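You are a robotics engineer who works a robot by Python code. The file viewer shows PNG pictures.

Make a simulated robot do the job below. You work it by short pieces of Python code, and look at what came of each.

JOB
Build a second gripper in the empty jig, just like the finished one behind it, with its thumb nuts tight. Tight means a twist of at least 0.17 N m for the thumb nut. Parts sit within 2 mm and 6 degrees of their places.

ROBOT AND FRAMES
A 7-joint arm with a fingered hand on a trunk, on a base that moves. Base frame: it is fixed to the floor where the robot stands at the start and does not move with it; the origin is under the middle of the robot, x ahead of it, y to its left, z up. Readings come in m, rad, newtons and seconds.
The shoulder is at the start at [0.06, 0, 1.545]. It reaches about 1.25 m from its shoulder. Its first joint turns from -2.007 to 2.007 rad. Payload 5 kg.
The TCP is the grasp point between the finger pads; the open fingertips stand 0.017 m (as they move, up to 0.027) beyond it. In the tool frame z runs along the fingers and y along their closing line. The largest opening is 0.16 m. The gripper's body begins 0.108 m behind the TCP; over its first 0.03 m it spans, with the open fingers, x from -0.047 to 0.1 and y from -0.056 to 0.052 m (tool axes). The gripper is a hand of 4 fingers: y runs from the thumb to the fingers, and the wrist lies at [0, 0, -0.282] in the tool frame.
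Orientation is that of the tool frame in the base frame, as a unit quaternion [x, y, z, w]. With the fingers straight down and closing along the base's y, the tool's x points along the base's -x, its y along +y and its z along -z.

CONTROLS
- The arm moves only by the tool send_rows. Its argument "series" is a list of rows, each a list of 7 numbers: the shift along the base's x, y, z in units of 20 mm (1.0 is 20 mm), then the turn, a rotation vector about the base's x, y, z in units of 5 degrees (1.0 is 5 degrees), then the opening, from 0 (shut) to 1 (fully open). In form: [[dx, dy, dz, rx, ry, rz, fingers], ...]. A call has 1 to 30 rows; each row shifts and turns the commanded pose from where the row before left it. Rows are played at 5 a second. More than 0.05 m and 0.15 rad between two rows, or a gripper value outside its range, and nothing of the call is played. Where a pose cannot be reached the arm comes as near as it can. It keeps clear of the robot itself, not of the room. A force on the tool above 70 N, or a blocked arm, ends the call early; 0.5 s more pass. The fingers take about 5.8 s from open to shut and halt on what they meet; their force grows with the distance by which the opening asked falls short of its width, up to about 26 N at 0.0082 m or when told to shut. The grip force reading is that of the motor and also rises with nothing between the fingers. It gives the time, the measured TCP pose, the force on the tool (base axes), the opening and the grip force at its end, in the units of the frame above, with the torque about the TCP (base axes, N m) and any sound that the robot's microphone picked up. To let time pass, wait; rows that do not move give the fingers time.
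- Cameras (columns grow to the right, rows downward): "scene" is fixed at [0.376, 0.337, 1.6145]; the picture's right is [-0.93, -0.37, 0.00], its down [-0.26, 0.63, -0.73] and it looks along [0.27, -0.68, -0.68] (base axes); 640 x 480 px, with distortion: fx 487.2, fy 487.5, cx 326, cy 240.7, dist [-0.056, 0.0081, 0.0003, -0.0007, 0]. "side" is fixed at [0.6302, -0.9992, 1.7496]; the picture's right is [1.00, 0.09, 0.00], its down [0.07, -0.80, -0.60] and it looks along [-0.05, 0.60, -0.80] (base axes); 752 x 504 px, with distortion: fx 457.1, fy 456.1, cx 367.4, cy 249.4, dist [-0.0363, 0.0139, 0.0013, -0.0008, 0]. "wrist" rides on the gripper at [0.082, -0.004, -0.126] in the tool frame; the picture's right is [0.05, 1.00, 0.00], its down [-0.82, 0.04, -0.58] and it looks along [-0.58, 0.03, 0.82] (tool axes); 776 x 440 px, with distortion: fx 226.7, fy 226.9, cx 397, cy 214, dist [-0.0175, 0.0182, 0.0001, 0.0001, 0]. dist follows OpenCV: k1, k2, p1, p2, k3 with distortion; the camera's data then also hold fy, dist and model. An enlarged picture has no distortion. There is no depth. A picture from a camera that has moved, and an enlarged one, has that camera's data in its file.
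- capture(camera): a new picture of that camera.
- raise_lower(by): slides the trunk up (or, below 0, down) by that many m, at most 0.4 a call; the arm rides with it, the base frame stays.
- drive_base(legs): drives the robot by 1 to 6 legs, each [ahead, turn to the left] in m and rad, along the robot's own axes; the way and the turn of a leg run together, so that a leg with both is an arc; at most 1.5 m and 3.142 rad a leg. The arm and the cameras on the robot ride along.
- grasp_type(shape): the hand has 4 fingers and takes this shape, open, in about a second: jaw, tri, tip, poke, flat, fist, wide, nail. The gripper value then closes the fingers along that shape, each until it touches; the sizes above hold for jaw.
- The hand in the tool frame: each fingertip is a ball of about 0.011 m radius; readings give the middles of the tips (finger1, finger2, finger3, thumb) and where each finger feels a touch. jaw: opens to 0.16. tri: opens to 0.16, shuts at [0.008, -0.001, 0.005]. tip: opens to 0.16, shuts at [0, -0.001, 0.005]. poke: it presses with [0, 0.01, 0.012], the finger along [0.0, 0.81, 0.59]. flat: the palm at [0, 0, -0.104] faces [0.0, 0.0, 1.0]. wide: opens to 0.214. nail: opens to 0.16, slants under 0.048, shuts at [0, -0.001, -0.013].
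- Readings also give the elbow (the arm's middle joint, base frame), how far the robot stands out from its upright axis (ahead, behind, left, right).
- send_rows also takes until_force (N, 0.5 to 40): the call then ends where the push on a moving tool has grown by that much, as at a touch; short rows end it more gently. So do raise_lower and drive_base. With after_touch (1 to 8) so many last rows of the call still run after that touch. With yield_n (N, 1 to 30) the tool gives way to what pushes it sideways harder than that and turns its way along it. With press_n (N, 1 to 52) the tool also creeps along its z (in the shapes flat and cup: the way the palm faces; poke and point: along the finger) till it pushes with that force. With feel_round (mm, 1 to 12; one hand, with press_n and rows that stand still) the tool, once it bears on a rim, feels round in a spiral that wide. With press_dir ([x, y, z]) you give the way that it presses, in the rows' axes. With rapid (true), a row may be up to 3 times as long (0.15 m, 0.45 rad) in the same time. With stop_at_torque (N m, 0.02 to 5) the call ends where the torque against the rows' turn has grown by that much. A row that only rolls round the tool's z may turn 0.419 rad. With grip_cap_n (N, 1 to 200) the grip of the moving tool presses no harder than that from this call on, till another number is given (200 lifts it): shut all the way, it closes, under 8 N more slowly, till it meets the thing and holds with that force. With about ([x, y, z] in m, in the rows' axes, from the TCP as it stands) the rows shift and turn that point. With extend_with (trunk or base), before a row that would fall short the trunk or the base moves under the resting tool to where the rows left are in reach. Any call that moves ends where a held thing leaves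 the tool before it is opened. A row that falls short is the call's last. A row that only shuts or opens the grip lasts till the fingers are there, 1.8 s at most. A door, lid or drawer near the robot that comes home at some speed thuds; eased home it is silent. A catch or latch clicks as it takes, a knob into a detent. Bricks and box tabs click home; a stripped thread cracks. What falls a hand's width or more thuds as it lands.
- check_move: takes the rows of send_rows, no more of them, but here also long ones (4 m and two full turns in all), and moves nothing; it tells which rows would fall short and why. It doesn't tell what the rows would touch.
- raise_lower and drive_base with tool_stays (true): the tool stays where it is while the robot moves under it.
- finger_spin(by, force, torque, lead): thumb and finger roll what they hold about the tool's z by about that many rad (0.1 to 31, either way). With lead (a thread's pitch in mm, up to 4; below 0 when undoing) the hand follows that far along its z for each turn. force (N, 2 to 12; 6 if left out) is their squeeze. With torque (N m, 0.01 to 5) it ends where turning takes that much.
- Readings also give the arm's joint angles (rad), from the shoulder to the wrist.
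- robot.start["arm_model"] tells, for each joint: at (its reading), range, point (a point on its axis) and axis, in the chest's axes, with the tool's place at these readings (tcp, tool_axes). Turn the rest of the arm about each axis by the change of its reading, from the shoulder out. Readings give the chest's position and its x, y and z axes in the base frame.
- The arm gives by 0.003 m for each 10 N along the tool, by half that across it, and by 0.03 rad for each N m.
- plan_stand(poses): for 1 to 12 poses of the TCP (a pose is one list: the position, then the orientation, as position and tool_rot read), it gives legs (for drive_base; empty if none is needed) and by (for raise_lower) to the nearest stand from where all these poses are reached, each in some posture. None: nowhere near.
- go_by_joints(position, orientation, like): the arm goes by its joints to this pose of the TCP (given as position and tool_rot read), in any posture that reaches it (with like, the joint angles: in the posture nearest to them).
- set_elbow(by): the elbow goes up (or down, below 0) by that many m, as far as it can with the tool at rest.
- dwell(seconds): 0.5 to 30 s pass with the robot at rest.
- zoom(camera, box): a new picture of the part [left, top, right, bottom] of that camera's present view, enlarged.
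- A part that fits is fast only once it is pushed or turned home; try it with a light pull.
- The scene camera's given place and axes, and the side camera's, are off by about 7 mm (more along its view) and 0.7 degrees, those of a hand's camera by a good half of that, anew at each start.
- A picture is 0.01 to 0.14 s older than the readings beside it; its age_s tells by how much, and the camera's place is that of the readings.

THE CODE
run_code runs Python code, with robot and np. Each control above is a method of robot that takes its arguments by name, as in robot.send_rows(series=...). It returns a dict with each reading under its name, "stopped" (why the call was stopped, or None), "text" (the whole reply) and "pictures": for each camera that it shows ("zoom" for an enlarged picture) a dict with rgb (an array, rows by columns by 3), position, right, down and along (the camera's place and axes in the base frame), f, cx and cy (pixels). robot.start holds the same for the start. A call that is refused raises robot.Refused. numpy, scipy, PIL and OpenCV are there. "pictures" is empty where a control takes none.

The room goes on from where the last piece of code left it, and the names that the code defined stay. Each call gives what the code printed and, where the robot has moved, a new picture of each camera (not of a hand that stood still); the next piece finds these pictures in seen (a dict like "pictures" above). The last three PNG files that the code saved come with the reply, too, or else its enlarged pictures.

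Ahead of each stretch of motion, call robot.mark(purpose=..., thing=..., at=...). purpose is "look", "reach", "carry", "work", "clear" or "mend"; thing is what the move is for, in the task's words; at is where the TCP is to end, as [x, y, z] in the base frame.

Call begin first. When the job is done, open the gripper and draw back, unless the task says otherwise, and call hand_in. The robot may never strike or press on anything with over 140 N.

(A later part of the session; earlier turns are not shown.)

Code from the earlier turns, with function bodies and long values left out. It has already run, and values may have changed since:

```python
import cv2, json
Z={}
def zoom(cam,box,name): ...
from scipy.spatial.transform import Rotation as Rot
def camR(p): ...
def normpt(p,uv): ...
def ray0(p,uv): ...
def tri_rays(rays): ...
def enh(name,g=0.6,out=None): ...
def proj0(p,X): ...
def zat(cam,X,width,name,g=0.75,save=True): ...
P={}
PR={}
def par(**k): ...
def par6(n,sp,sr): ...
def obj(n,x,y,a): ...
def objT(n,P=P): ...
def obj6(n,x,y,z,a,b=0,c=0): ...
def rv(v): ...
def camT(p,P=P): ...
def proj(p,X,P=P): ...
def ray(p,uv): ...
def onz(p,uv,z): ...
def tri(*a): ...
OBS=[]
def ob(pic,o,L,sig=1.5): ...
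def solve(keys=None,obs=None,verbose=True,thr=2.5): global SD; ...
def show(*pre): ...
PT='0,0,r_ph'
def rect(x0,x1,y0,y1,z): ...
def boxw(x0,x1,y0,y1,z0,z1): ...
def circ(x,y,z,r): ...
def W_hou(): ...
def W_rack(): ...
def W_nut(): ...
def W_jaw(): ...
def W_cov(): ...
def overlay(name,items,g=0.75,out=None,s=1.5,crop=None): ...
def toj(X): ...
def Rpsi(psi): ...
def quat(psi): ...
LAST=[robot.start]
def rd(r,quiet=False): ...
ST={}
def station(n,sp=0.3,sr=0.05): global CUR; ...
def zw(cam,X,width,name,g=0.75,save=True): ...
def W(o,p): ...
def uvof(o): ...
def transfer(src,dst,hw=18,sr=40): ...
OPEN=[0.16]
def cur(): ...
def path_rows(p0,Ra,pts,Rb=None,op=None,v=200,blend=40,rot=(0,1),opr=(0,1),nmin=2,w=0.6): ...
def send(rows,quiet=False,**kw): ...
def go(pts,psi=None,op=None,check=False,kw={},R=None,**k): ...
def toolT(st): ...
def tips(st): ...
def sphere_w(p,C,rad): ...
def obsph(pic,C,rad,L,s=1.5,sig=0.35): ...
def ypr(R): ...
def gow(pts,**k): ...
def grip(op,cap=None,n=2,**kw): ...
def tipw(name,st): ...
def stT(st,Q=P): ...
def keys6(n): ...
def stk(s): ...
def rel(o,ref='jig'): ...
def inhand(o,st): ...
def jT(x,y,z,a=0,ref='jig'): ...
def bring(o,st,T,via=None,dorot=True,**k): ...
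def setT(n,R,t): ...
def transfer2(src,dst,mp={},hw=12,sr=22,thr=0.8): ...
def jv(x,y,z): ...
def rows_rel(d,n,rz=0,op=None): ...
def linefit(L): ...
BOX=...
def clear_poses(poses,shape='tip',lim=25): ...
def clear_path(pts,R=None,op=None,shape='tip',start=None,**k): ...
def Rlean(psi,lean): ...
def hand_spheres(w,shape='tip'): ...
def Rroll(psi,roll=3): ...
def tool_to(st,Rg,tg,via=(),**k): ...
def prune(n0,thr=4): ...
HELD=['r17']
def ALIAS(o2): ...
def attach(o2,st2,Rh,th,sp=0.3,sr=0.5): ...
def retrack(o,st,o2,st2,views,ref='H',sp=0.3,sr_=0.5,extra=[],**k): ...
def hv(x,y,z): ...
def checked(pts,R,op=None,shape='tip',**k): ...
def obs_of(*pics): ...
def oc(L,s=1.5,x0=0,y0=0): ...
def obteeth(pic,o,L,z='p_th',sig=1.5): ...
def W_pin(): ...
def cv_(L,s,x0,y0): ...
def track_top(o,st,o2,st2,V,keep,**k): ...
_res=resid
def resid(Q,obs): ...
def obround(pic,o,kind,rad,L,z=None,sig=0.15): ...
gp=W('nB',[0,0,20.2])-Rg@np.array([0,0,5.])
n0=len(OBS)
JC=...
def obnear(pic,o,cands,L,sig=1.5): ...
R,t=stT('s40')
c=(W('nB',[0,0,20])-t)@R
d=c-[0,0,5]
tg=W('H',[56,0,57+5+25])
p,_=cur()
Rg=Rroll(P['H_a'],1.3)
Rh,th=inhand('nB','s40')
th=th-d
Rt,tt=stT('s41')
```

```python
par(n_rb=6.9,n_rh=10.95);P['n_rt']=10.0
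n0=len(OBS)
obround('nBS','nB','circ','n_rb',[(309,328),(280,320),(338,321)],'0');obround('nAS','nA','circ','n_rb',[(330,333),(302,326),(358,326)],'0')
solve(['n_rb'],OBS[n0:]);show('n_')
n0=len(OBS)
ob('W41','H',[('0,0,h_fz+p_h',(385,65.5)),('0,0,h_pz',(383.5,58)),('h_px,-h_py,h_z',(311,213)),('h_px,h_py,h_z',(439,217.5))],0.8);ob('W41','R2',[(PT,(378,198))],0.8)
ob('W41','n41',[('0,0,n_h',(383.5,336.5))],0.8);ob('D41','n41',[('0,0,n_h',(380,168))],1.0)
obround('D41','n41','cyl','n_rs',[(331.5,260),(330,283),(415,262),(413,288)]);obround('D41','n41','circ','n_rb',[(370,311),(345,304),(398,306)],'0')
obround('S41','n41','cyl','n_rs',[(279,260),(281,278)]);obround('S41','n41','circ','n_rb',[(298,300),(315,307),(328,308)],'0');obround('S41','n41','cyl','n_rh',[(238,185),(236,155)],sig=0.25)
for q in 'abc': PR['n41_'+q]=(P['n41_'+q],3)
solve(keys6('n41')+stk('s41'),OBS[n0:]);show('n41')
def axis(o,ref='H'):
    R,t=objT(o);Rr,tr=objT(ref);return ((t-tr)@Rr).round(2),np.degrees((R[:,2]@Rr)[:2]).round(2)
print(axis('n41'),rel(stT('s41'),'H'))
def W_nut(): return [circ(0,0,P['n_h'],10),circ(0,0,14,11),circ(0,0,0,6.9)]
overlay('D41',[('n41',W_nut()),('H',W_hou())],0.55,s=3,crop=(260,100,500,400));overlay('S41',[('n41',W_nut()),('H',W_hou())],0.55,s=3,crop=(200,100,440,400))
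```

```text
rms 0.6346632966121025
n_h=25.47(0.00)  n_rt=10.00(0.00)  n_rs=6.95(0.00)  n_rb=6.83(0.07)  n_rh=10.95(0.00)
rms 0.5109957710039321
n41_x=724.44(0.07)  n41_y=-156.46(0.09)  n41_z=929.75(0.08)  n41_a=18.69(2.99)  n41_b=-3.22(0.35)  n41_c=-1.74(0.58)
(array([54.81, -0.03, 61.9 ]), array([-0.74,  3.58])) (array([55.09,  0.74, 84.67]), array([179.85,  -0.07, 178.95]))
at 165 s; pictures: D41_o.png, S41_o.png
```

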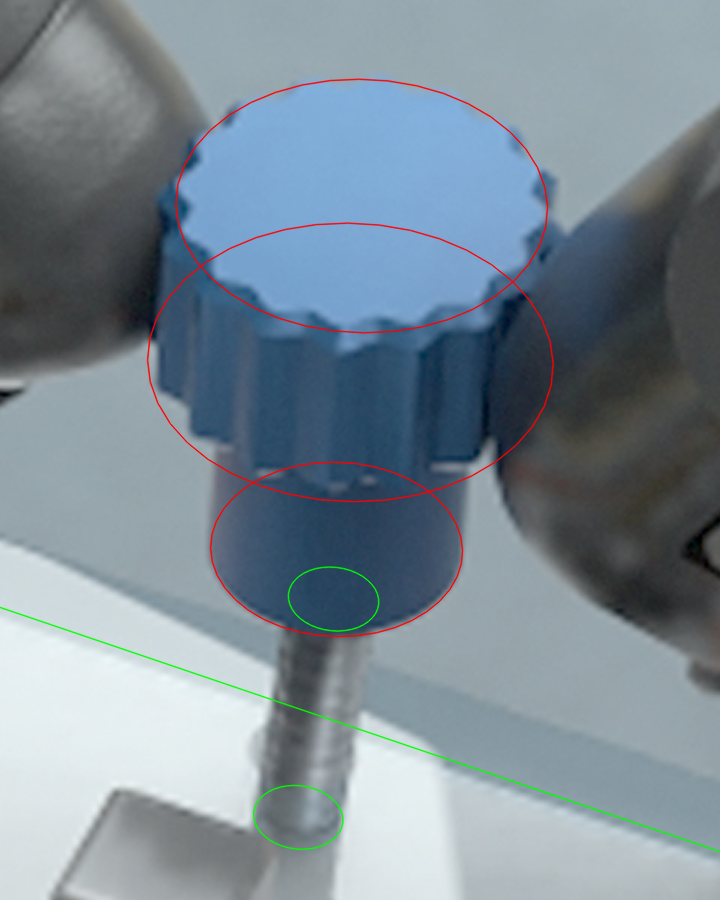

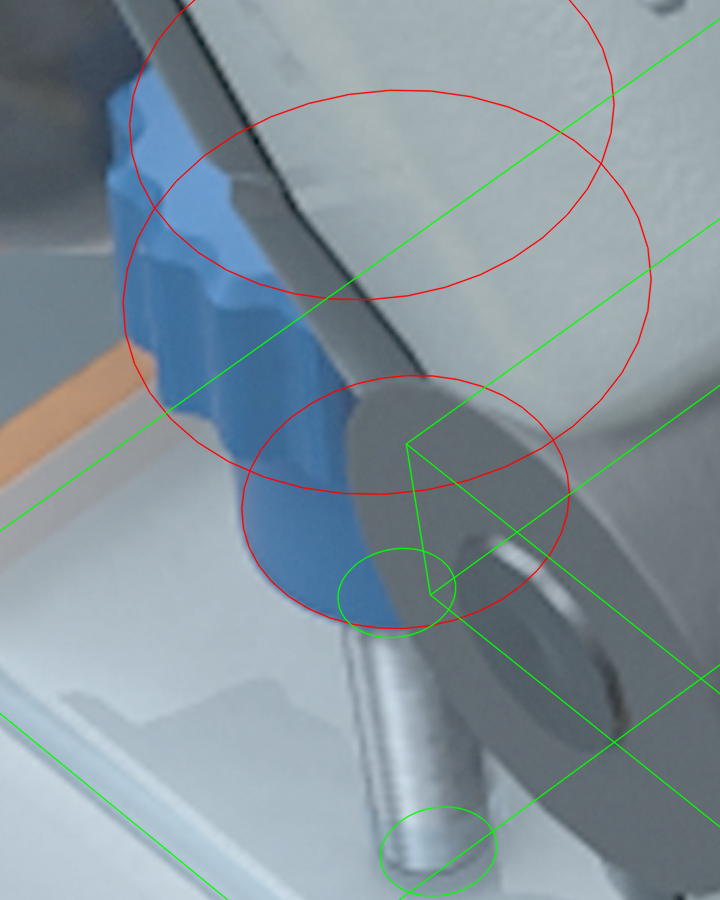

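```python
def upright(o,x,y,z,frac=1.0):
    R,t=objT(o);v=np.cross(R[:,2],[0,0,1.]);return Rot.from_rotvec(v*frac).as_matrix()@R,W('H',[x,y,z])
HELD[:]=['n41']
bring('n41','s41',upright('n41',56,0,58.3,0.85),v=12,nmin=3)
_t2=transfer2
def transfer2(src,dst,mp={},**k):
    hid=[x for x in OBS if x['pic']==src and 'kind' in x]
    for h in hid: h['pic']=src+'#'
    try: _t2(src,dst,mp,**k)
    finally:
        for h in hid: h['pic']=src
def nutcenter(pic,o,thr=None):
    "middle of the nut's light top face, by colour"
    p=Z[pic];c=proj(p,W(o,[0,0,P['n_h']]))[0];im=cv2.GaussianBlur(p['rgb'],(0,0),1).astype(float)
    col=im[int(c[1]),int(c[0])];m=(np.linalg.norm(im-col,axis=2)<(thr or 0.22*np.linalg.norm(col))).astype(np.uint8)
    m=cv2.morphologyEx(m,cv2.MORPH_OPEN,np.ones((5,5),np.uint8));n,l,s,ce=cv2.connectedComponentsWithStats(m);i=l[int(c[1]),int(c[0])]
    R,t=objT(o);A=cv2.contourArea(proj(p,circ(0,0,P['n_h'],9.65)@R.T+t).astype(np.float32))
    print(pic,'centre',ce[i].round(1),'pred',c.round(1),'area ratio',round(s[i,4]/A,2));return ce[i]+0.5,s[i,4]/A
nutcenter('W41','n41');nutcenter('D41','n41')
def tracknut(o,st,o2,st2,wsrc,x,z=62,sp=0.2,sr_=0.4,wx=None):
    Rh,th=inhand(o,st); station(st2,1.2,0.15)
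    for i in range(6): P[f'{st2}_{i}']=P[f'{st}_{i}']
    ks=attach(o2,st2,Rh,th,sp,sr_)+stk(st2); n=len(OBS)
    zw('wrist',W('H',[x-21 if wx is None else wx,0,z-3]),200,'W'+st2,save=False);zw('side',W('H',[x,0,z]),100,'D'+st2,save=False);zw('scene',W('H',[x,0,z]),80,'S'+st2,save=False)
    transfer2(wsrc,'W'+st2,{o:o2},hw=12,sr=14,thr=0.75);OBS[n:]=[q for q in OBS[n:] if q['o']!=o2]
    solve(ks,OBS[n:],verbose=False);prune(n,3.5)
    for pic in('W'+st2,'D'+st2):
        c,a=nutcenter(pic,o2)
        if 0.9<a<1.1: ob(pic,o2,[('0,0,n_h',c)],1.0)
    solve(ks,OBS[n:]);print(axis(o2),'top',((W(o2,[0,0,P['n_h']])-objT('H')[1])@objT('H')[0]).round(2),'tool',rel(stT(st2),'H'))
    overlay('D'+st2,[(o2,W_nut()),('H',W_hou())],0.55,s=2.5,crop=(230,80,530,400));overlay('S'+st2,[(o2,W_nut()),('H',W_hou())],0.55,s=2.5,crop=(170,60,470,400))
tracknut('n41','s41','n42','s42','W41',56,66)
```

```text
shift [ 1.62  0.91 -3.6 ] turn [0.52 3.06 0.  ]
t 165.8 pos [ 727.5 -154.   950.9] ypr [68.58  0.78  4.14] F [0.4, 0.3, 0.5] T [-0.01, -0.01, 0.0] open 0.0183 ff 8.0 stop None
    fingertips: [[0.0302, 0.0945, 0.004], [0.0009, 0.0194, 0.0065], [-0.0299, 0.0933, 0.0049], [0.0002, -0.021, 0.0032]] | touch: [-, [-0.0007, 0.0107, 0.0046], -, [0.0, -0.0106, 0.005]] | joint angles: [-1.216, 0.843, -0.511, 1.957, -2.4, -0.621, -0.087] | joints allow a turn about the tool's z of: [3.491, -3.142]
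    err [1.68 0.89 0.9 ]
W41 centre [383.2 336.6] pred [383.1 336.9] area ratio 0.96
D41 centre [380.5 165.2] pred [380.  167.9] area ratio 0.99
  Ws42 6 [7.1828 5.4474]
Ws42 centre [399.9 340.2] pred [399.8 340.3] area ratio 0.96
Ds42 centre [388.7 166.2] pred [387.9 170. ] area ratio 0.98
rms 0.9718734580533767
  out Ws42 H 0,0,h_pz [-1.9186  0.912 ]
(array([55.92,  0.16, 59.7 ]), array([-0.01,  0.4 ])) top [55.92  0.33 85.17] tool (array([56.45, -0.41, 82.42]), array([-179.91,   -0.78,  175.74]))
at 166 s; pictures: scene, wrist, side, Ds42_o.png, Ss42_o.png
```

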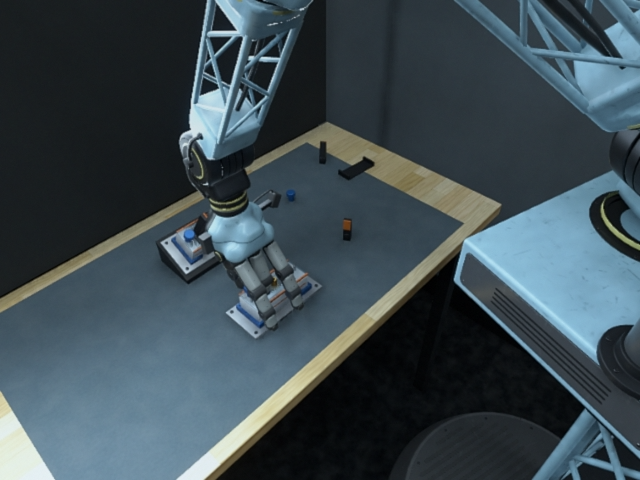

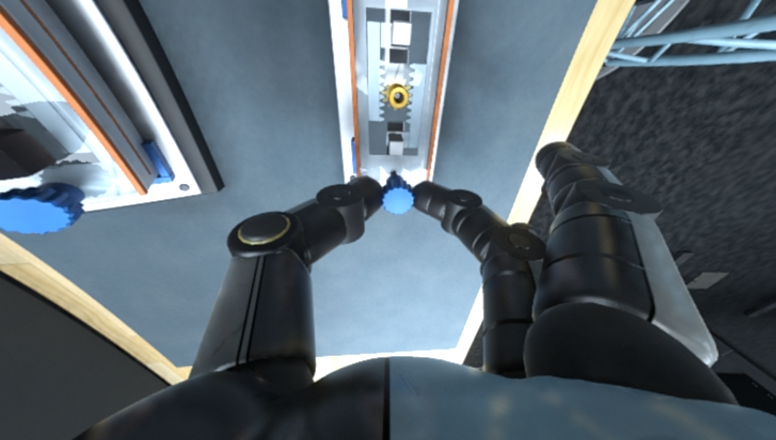

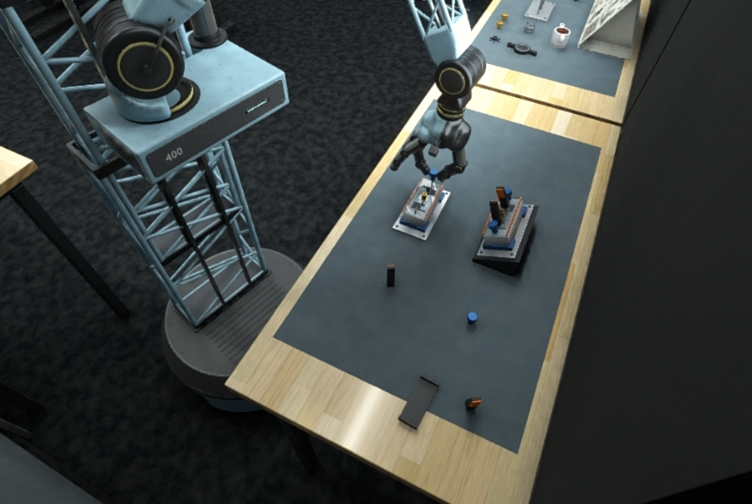

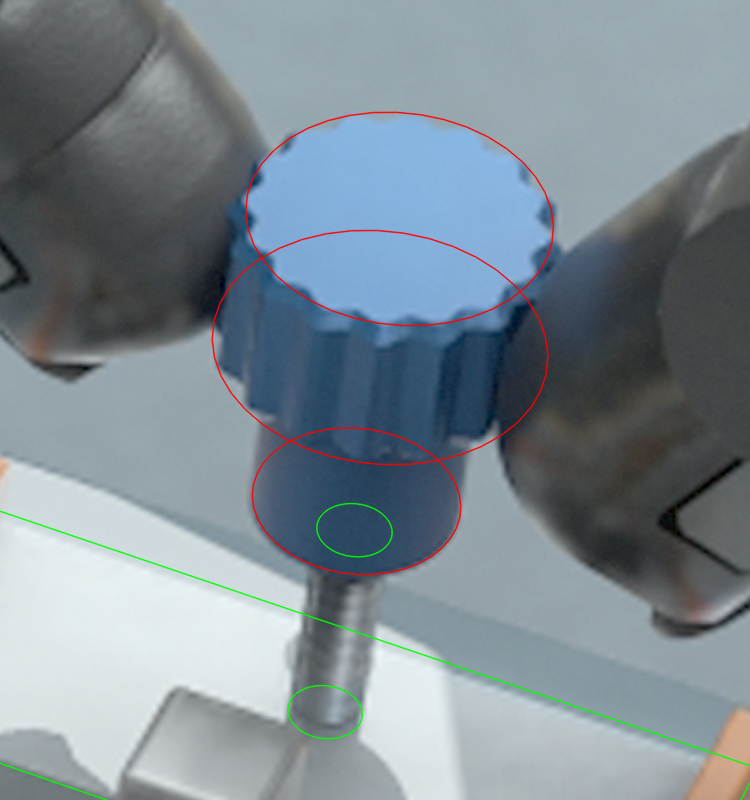

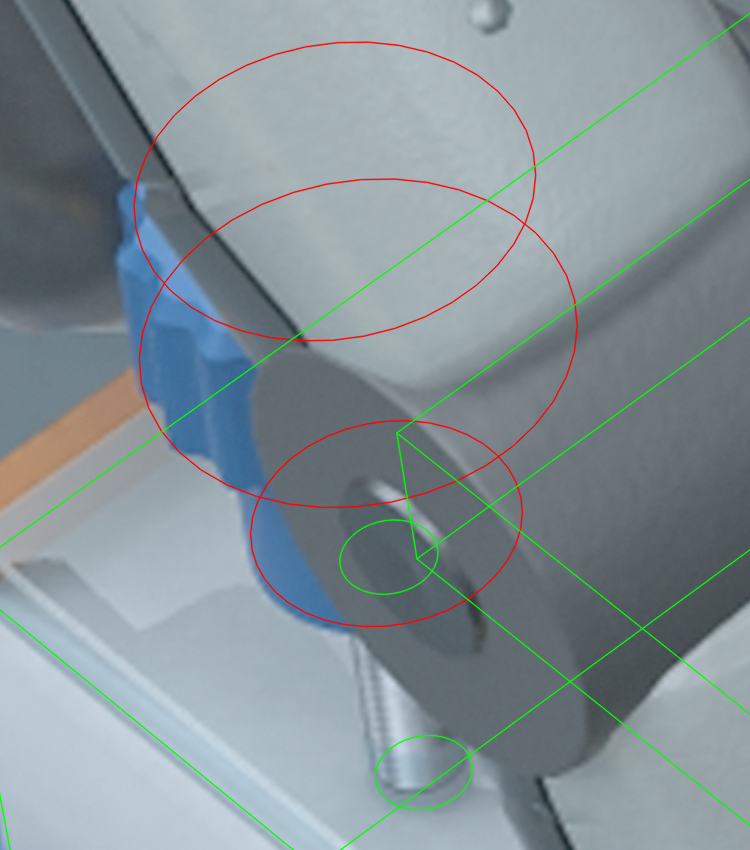

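```python
r=send(rows_rel(hv(-0.2,-0.1,-1.5),1)+rows_rel([0,0,-12],12),until_force=3)
tracknut('n42','s42','n43','s43','W41',56,62,sp=0.5,sr_=1.5)
```

```text
t 169.1 pos [ 726.5 -156.   940.1] ypr [68.59  0.81  4.3 ] F [-0.6, -1.0, 1.6] T [-0.01, 0.04, -0.02] open 0.0182 ff 8.5 stop stopped in row 13: the force on the tool changed by as much as was asked; the commanded pose now lies on the row's line, as far along as the tool got
    fingertips: [[0.0302, 0.0945, 0.004], [0.0009, 0.0194, 0.0065], [-0.0299, 0.0933, 0.0049], [0.0002, -0.021, 0.0032]] | touch: [-, [0.0001, 0.0122, 0.0052], -, [0.0002, -0.01, 0.005]] | joint angles: [-1.208, 0.86, -0.499, 1.95, -2.388, -0.609, -0.098] | joints allow a turn about the tool's z of: [3.491, -3.142] | stopped in row 13: the force on the tool changed by as much as was asked; the commanded pose now lies on the row's line, as far along as the tool got
  Ws43 5 [-0.8262 -5.2691]
Ws43 centre [385.1 314.6] pred [384.8 314.9] area ratio 0.97
Ds43 centre [386.6 200.1] pred [387.1 204.5] area ratio 0.98
rms 1.1224468045237872
(array([55.95, -0.83, 48.99]), array([-0.05,  0.49])) top [55.93 -0.61 74.45] tool (array([56.43, -1.5 , 71.71]), array([179.97,  -0.72, 175.67]))
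at 169 s; pictures: scene, wrist, side, Ds43_o.png, Ss43_o.png
```

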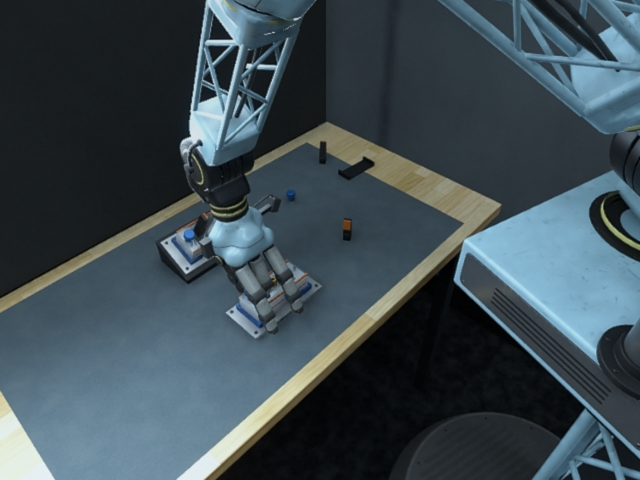

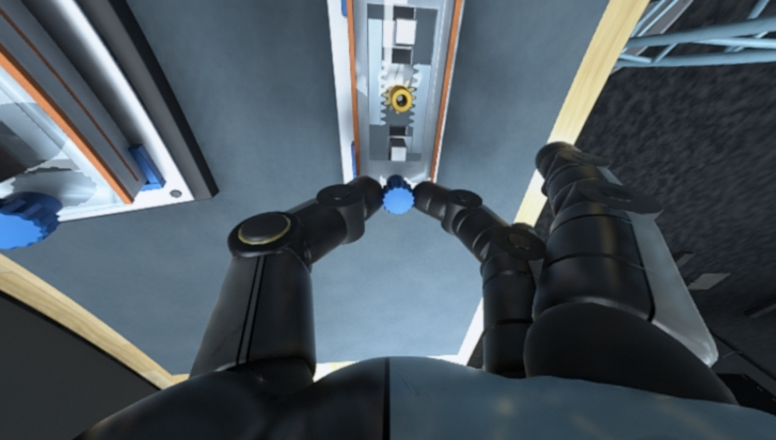

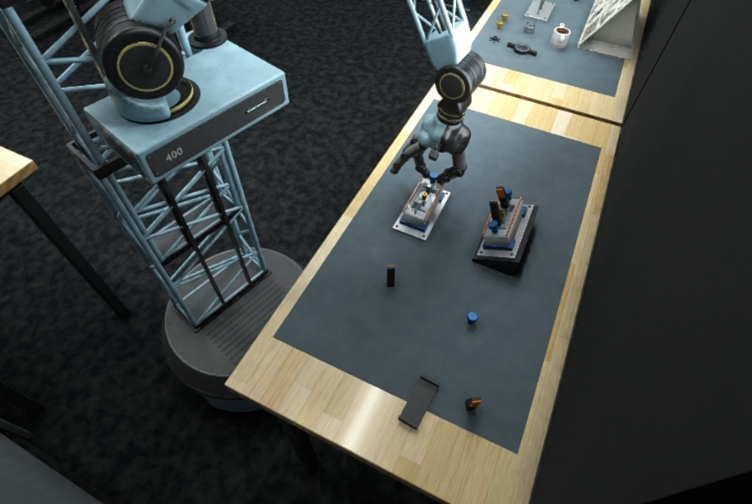

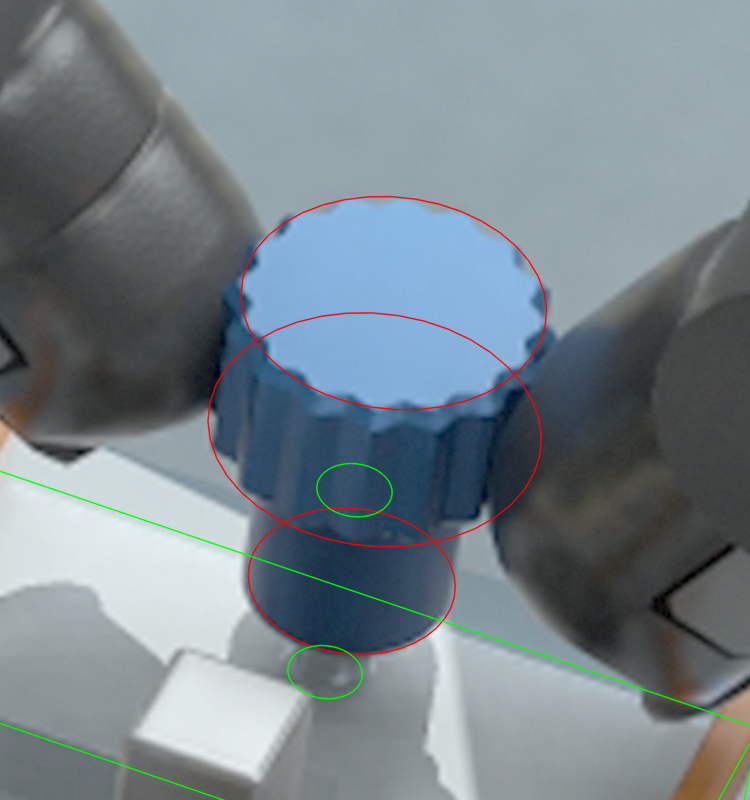

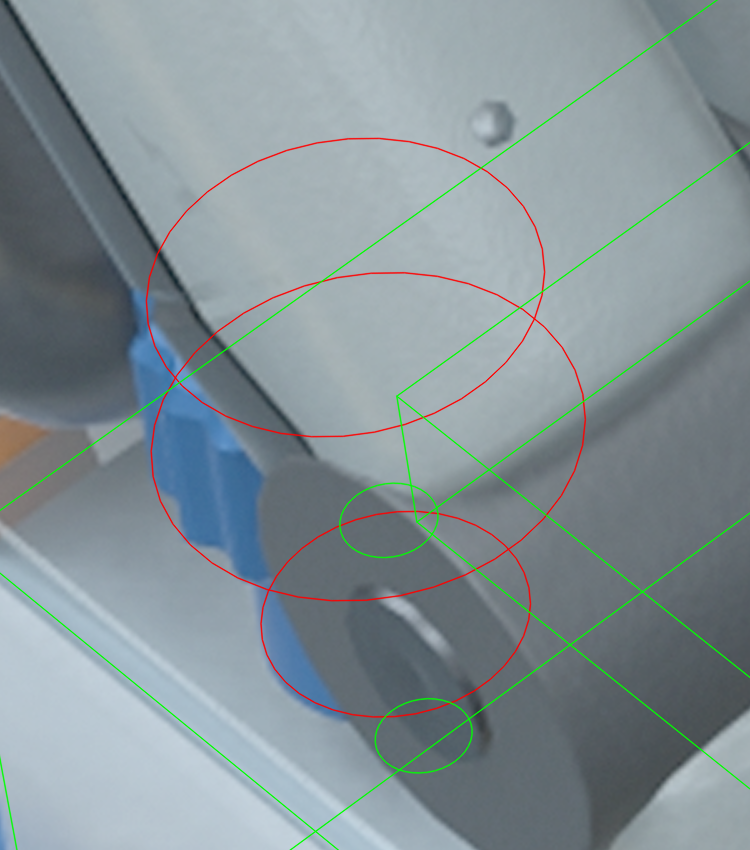

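```python
robot.mark(purpose='work',thing='thumb nut',at=list(W('H',[56,0,67])/1000))
def spin(**k):
    r=robot.finger_spin(**k);rd(r);OPEN[0]=r['opening']
    print([l for l in r['text'].split('\n') if l.split(':')[0] not in ('time','position','tool_rot','wrist_force','wrist_torque','opening','finger_force','shape','elbow','trunk travel left (down, up)','robot x, y, heading','stands out','chest position','chest axes')]);return r
r=spin(by=12.6,force=6,torque=0.24,lead=0.8)
tracknut('n43','s43','n44','s44','W41',56,62,sp=1.5,sr_=2)
```

```text
t 184.1 pos [ 729.  -168.3  947.8] ypr [-65.08   2.47  -4.02] F [-0.4, -1.3, 0.7] T [0.01, 0.01, 0.0] open 0.0 ff 6.4 stop the grip shut on nothing
['mean force: [-0.14, -0.85, 0.21]', 'fingertips: [[0.0304, 0.0991, 0.0028], [0.0002, 0.0096, 0.0062], [-0.0301, 0.0996, 0.0034], [-0.0003, -0.0092, 0.0038]]', 'joint angles: [-1.497, 1.079, -0.944, 1.943, -1.977, -0.923, 1.941]', 'fingers rolled: 1.902', 'strokes: 2', 'stopped: the grip shut on nothing']
  Ws44 2 [-1.4559  0.9753]
Ws44 centre [539.8 320.3] pred [445.7 275.1] area ratio 2.44
Ds44 centre [369.4 255.4] pred [434.3 276.7] area ratio 50.41
rms 0.018118508404773477
(array([43.77, -7.68, 57.38]), array([ 5.19, -7.46])) top [ 46.08 -11.    82.53] tool (array([ 44.87, -10.42,  79.93]), array([  46.13,   -2.58, -175.87]))
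at 184 s; pictures: scene, wrist, side, Ds44_o.png, Ss44_o.png
```

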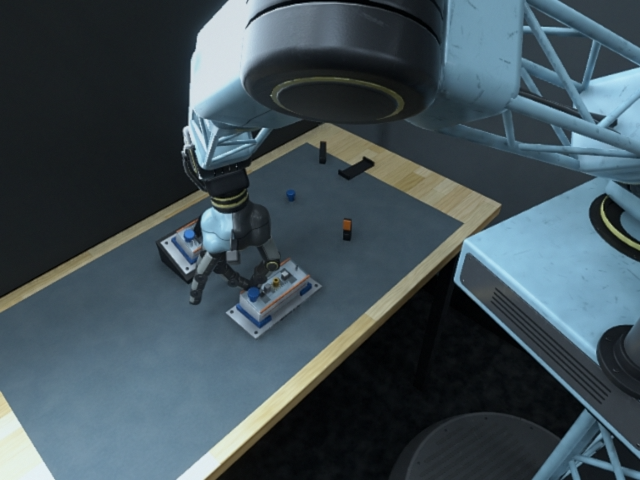

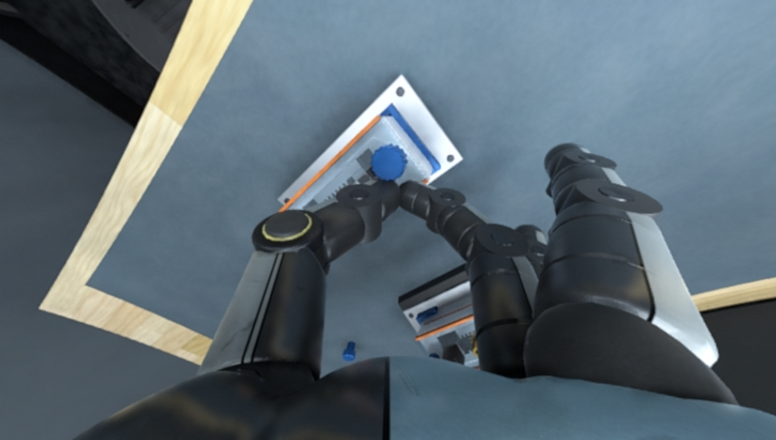

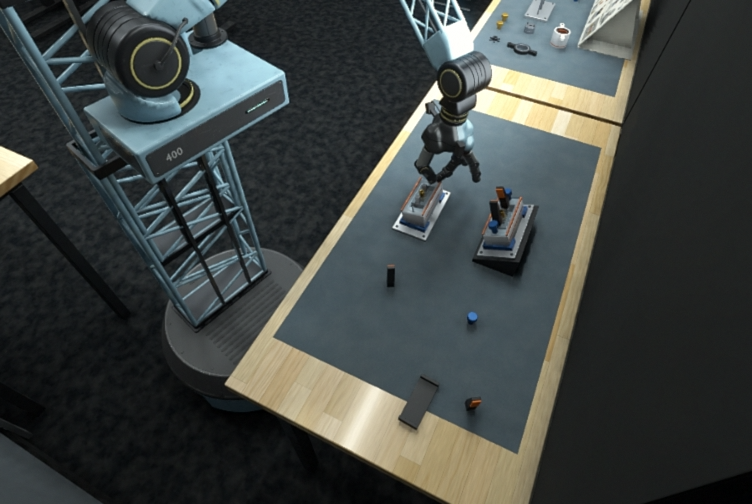

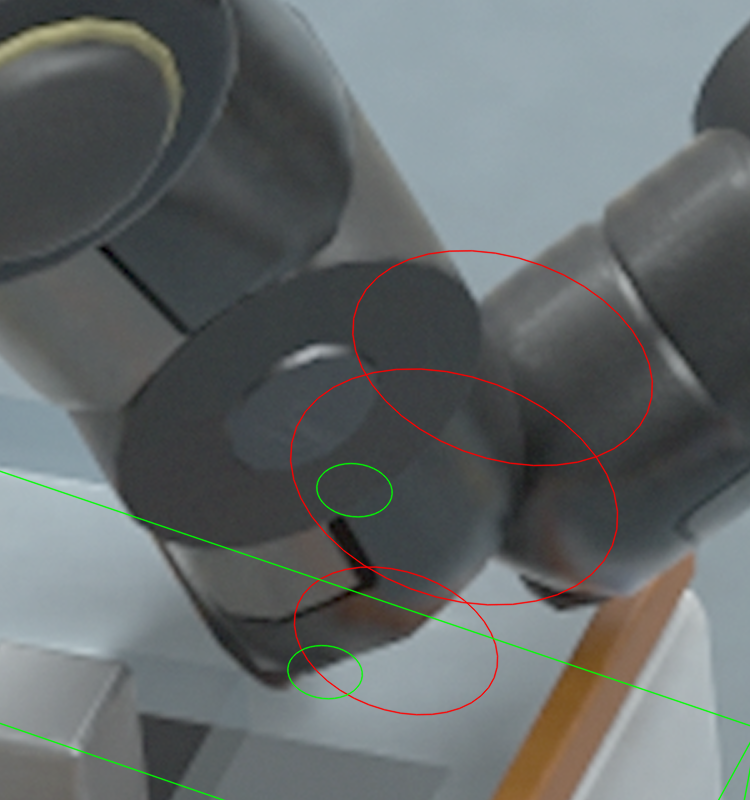

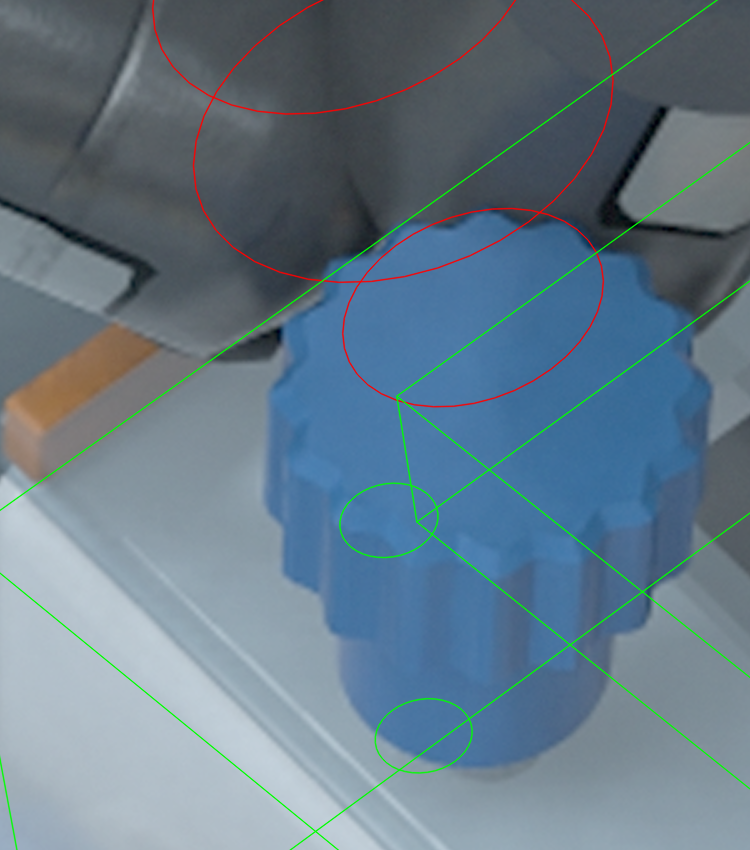

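```python
print(r['text'])
zw('scene',W('H',[5,0,35]),190,'S44',0.9,save=False);overlay('S44',[('H',W_hou()),('CV',W_cov()[:2])],0.9)
zw('side',W('H',[0,0,35]),230,'D44',0.9,save=False);overlay('D44',[('H',W_hou()),('CV',W_cov()[:2])],0.9)
zw('wrist',W('H',[45,0,45]),300,'W44',0.9);
```

```text
time: 184.1
position: [0.729, -0.1683, 0.9478]
tool_rot: [0.537, 0.843, -0.018, -0.037]
wrist_force: [-0.4, -1.3, 0.7]
mean force: [-0.14, -0.85, 0.21]
wrist_torque: [0.01, 0.01, 0.0]
opening: 0.0
finger_force: 6.4
shape: tip
fingertips: [[0.0304, 0.0991, 0.0028], [0.0002, 0.0096, 0.0062], [-0.0301, 0.0996, 0.0034], [-0.0003, -0.0092, 0.0038]]
joint angles: [-1.497, 1.079, -0.944, 1.943, -1.977, -0.923, 1.941]
elbow: [0.4731, 0.0582, 1.5181]
trunk travel left (down, up): [-0.66, 0.33]
robot x, y, heading: [0.103, -0.2191, -0.651]
stands out: [0.556, 0.31, 0.54, 0.35]
chest position: [0.102, -0.2215, 1.3043]
chest axes: [[0.7951, -0.6065, -0.0001], [0.6065, 0.7951, -0.0003], [0.0002, 0.0002, 1.0]]
fingers rolled: 1.902
strokes: 2
stopped: the grip shut on nothing
at 184 s; pictures: S44_o.png, D44_o.png, W44.png
```

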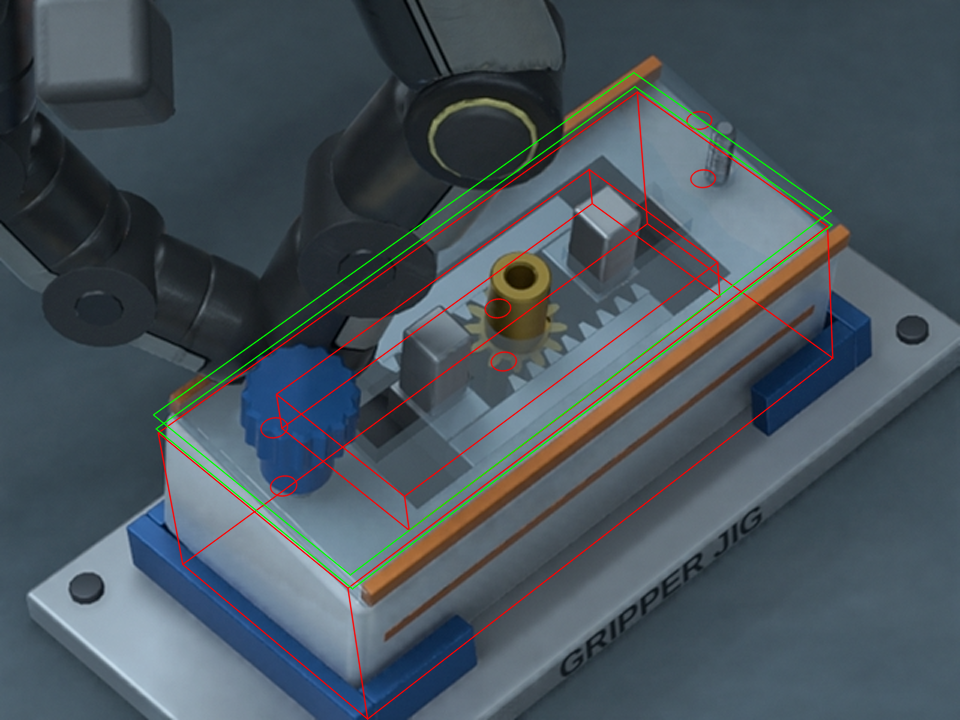

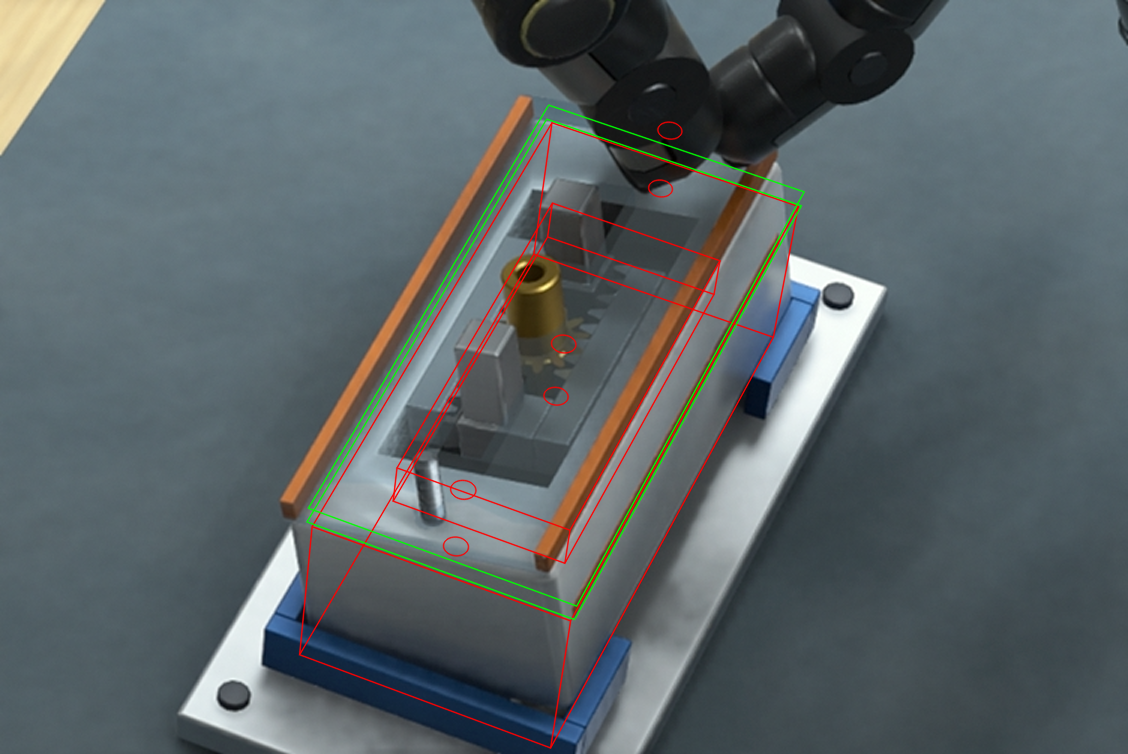

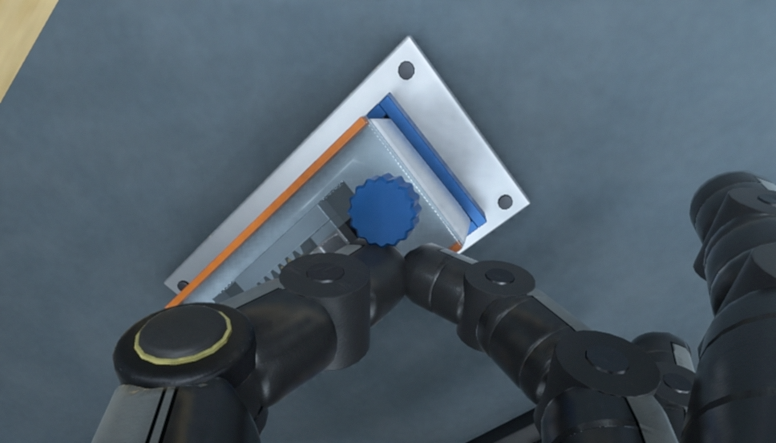

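```python
n0=len(OBS)
obj6('Ht',*W('H',[0,0,5]),P['H_a'],0,-10)
par(tn_z=48.5,tc_z=44.5)
ob('S44','Ht',oc([('-h_st,0,h_sz',(726,128)),('0,0,h_fz+p_h',(520,275)),('-h_px,-h_py,h_z',(603,155)),('-h_px,h_py,h_z',(731,273)),('h_px,h_py,h_z',(417,507)),('c_l,c_wo,tc_z',(371,596)),('-c_l,c_wo,tc_z',(850,231)),('-c_l,-c_wo,tc_z',(653,55))]),1.0)
ob('D44','Ht',oc([('-h_st,0,h_sz',(426,459)),('0,0,h_fz+p_h',(530,272)),('-h_px,-h_py,h_z',(548,486)),('h_px,-h_py,h_z',(699,219)),('h_px,h_py,h_z',(532,189)),('-c_l,c_wo,tc_z',(279,499)),('-c_l,-c_wo,tc_z',(550,557)),('c_l,c_wo,tc_z',(519,95))]),1.0)
solve(keys6('Ht')+['tc_z'],OBS[n0:]);print(rel('Ht'),P['tc_z'])
for x in(-64,64):
    for y in(-29,29): print(x,y,toj(W('Ht',[x,y,0])).round(1))
n0=len(OBS)
ob('W44','jig',[('g_sx,g_sy,g_sz',(406.5,70)),('g_sx,-g_sy,g_sz',(505,202)),('g_ix+g_t,g_iy+g_t,g_z1',(391,93)),('g_ix+g_t,-g_iy-g_t,g_z1',(486,221))],0.8)
ob('W44','Ht',[('c_l,c_wo,tc_z',(362,117)),('56,0,tn_z+n_h',(382,213))],0.8)
ob('Ss44','Ht',oc([('56,0,tn_z+n_h',(490,375))],2.5,170,60),1.5)
solve(stk('s44')+['tn_z'],OBS[n0:]);print(P['tn_z'],rel(stT('s44')))
R,t=stT('s44')
for f in np.array(ST['s44']['fingertips'])*1000: X=R@f+t;print(toj(X).round(1),((X-objT('Ht')[1])@objT('Ht')[0]).round(1))
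overlay('D44',[('Ht',W_hou())],0.9)
```

```text
rms 1.07725545660434
  out D44 Ht c_l,c_wo,tc_z [2.7945 0.0557]
(array([ 0.59, -1.72, 13.76]), array([  0.16,  -0.2 , -11.53])) 45.14438986495866
-64 -29 [-63.4 -30.3  19.3]
-64 29 [-63.5  26.5   7.7]
64 -29 [ 64.6 -30.   19.8]
64 29 [64.5 26.9  8.2]
rms 1.7850696769016168
  out W44 jig g_ix+g_t,g_iy+g_t,g_z1 [-3.3411  2.2356]
  out W44 Ht c_l,c_wo,tc_z [ 1.7408 -1.2075]
  out Ss44 Ht 56,0,tn_z+n_h [3.6787 0.8932]
48.23477363294338 (array([45.46, -8.33, 88.23]), array([  46.21,   -2.6 , -175.93]))
[138.  -54.4  79.8] [137.5 -65.1  53.6]
[ 52.4 -14.3  81.4] [ 52.  -25.9  63.5]
[ 96.5 -98.3  76.4] [  95.9 -107.3   41.7]
[38.5 -1.9 85.1] [ 38.2 -14.5  69.7]
at 184 s; pictures: D44_o.png
```

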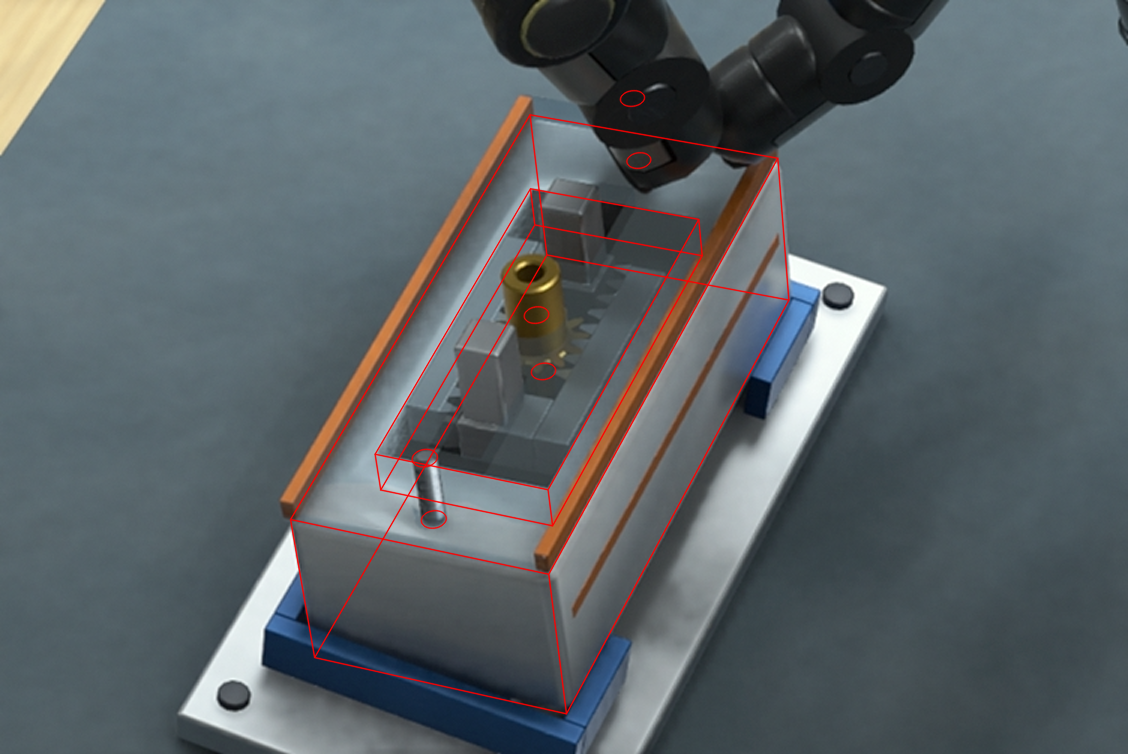

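```python
zw('side',W('jig',[-58,-30,20]),60,'D44b',0.5)
zw('wrist',W('jig',[64,-25,20]),90,'W44b',0.8)
zw('scene',W('jig',[64,-25,20]),50,'S44b',0.7);
```

```text
at 184 s; pictures: D44b.png, W44b.png, S44b.png
```

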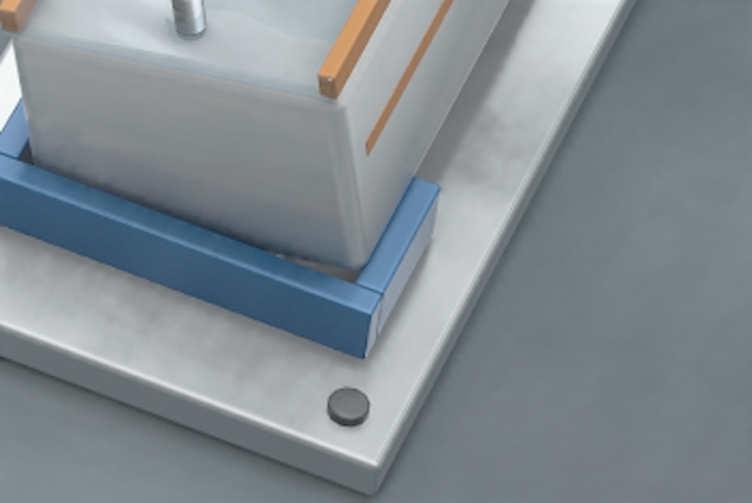

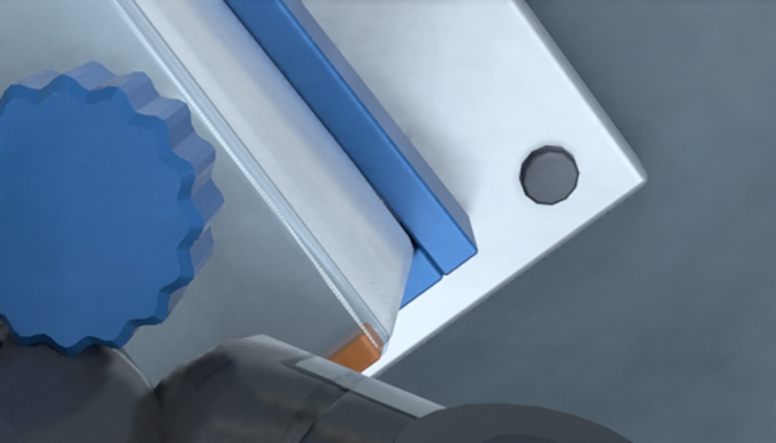

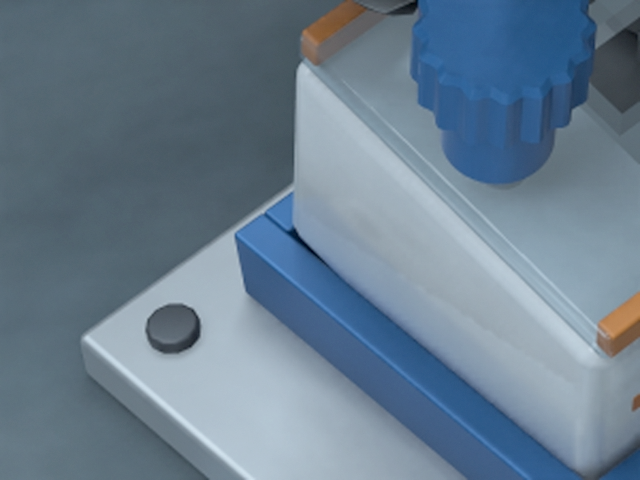

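```python
robot.mark(purpose='mend',thing='housing',at=list(W('jig',[0,-42,40])/1000))
OPEN[0]=0.0
send(rows_rel(jv(0,-8,1),8),until_force=6)
station('s45',1.2,0.15)
zw('side',W('H',[0,0,35]),230,'D45',0.9,save=False);overlay('D45',[('Ht',W_hou())],0.9)
```

```text
t 186.2 pos [ 736.7 -171.6  949.2] ypr [-65.08   2.47  -4.02] F [0.3, -0.9, -0.7] T [-0.01, 0.03, 0.0] open 0.0005 ff 2.5 stop None
    fingertips: [[0.0299, 0.1038, -0.001], [0.0002, 0.0096, 0.0062], [-0.0299, 0.1045, 0.0003], [-0.0003, -0.0103, 0.0029]] | joint angles: [-1.487, 1.082, -0.948, 1.925, -1.984, -0.934, 1.946] | joints allow a turn about the tool's z of: [1.047, -5.585]
at 186 s; pictures: scene, wrist, side, D45_o.png
```

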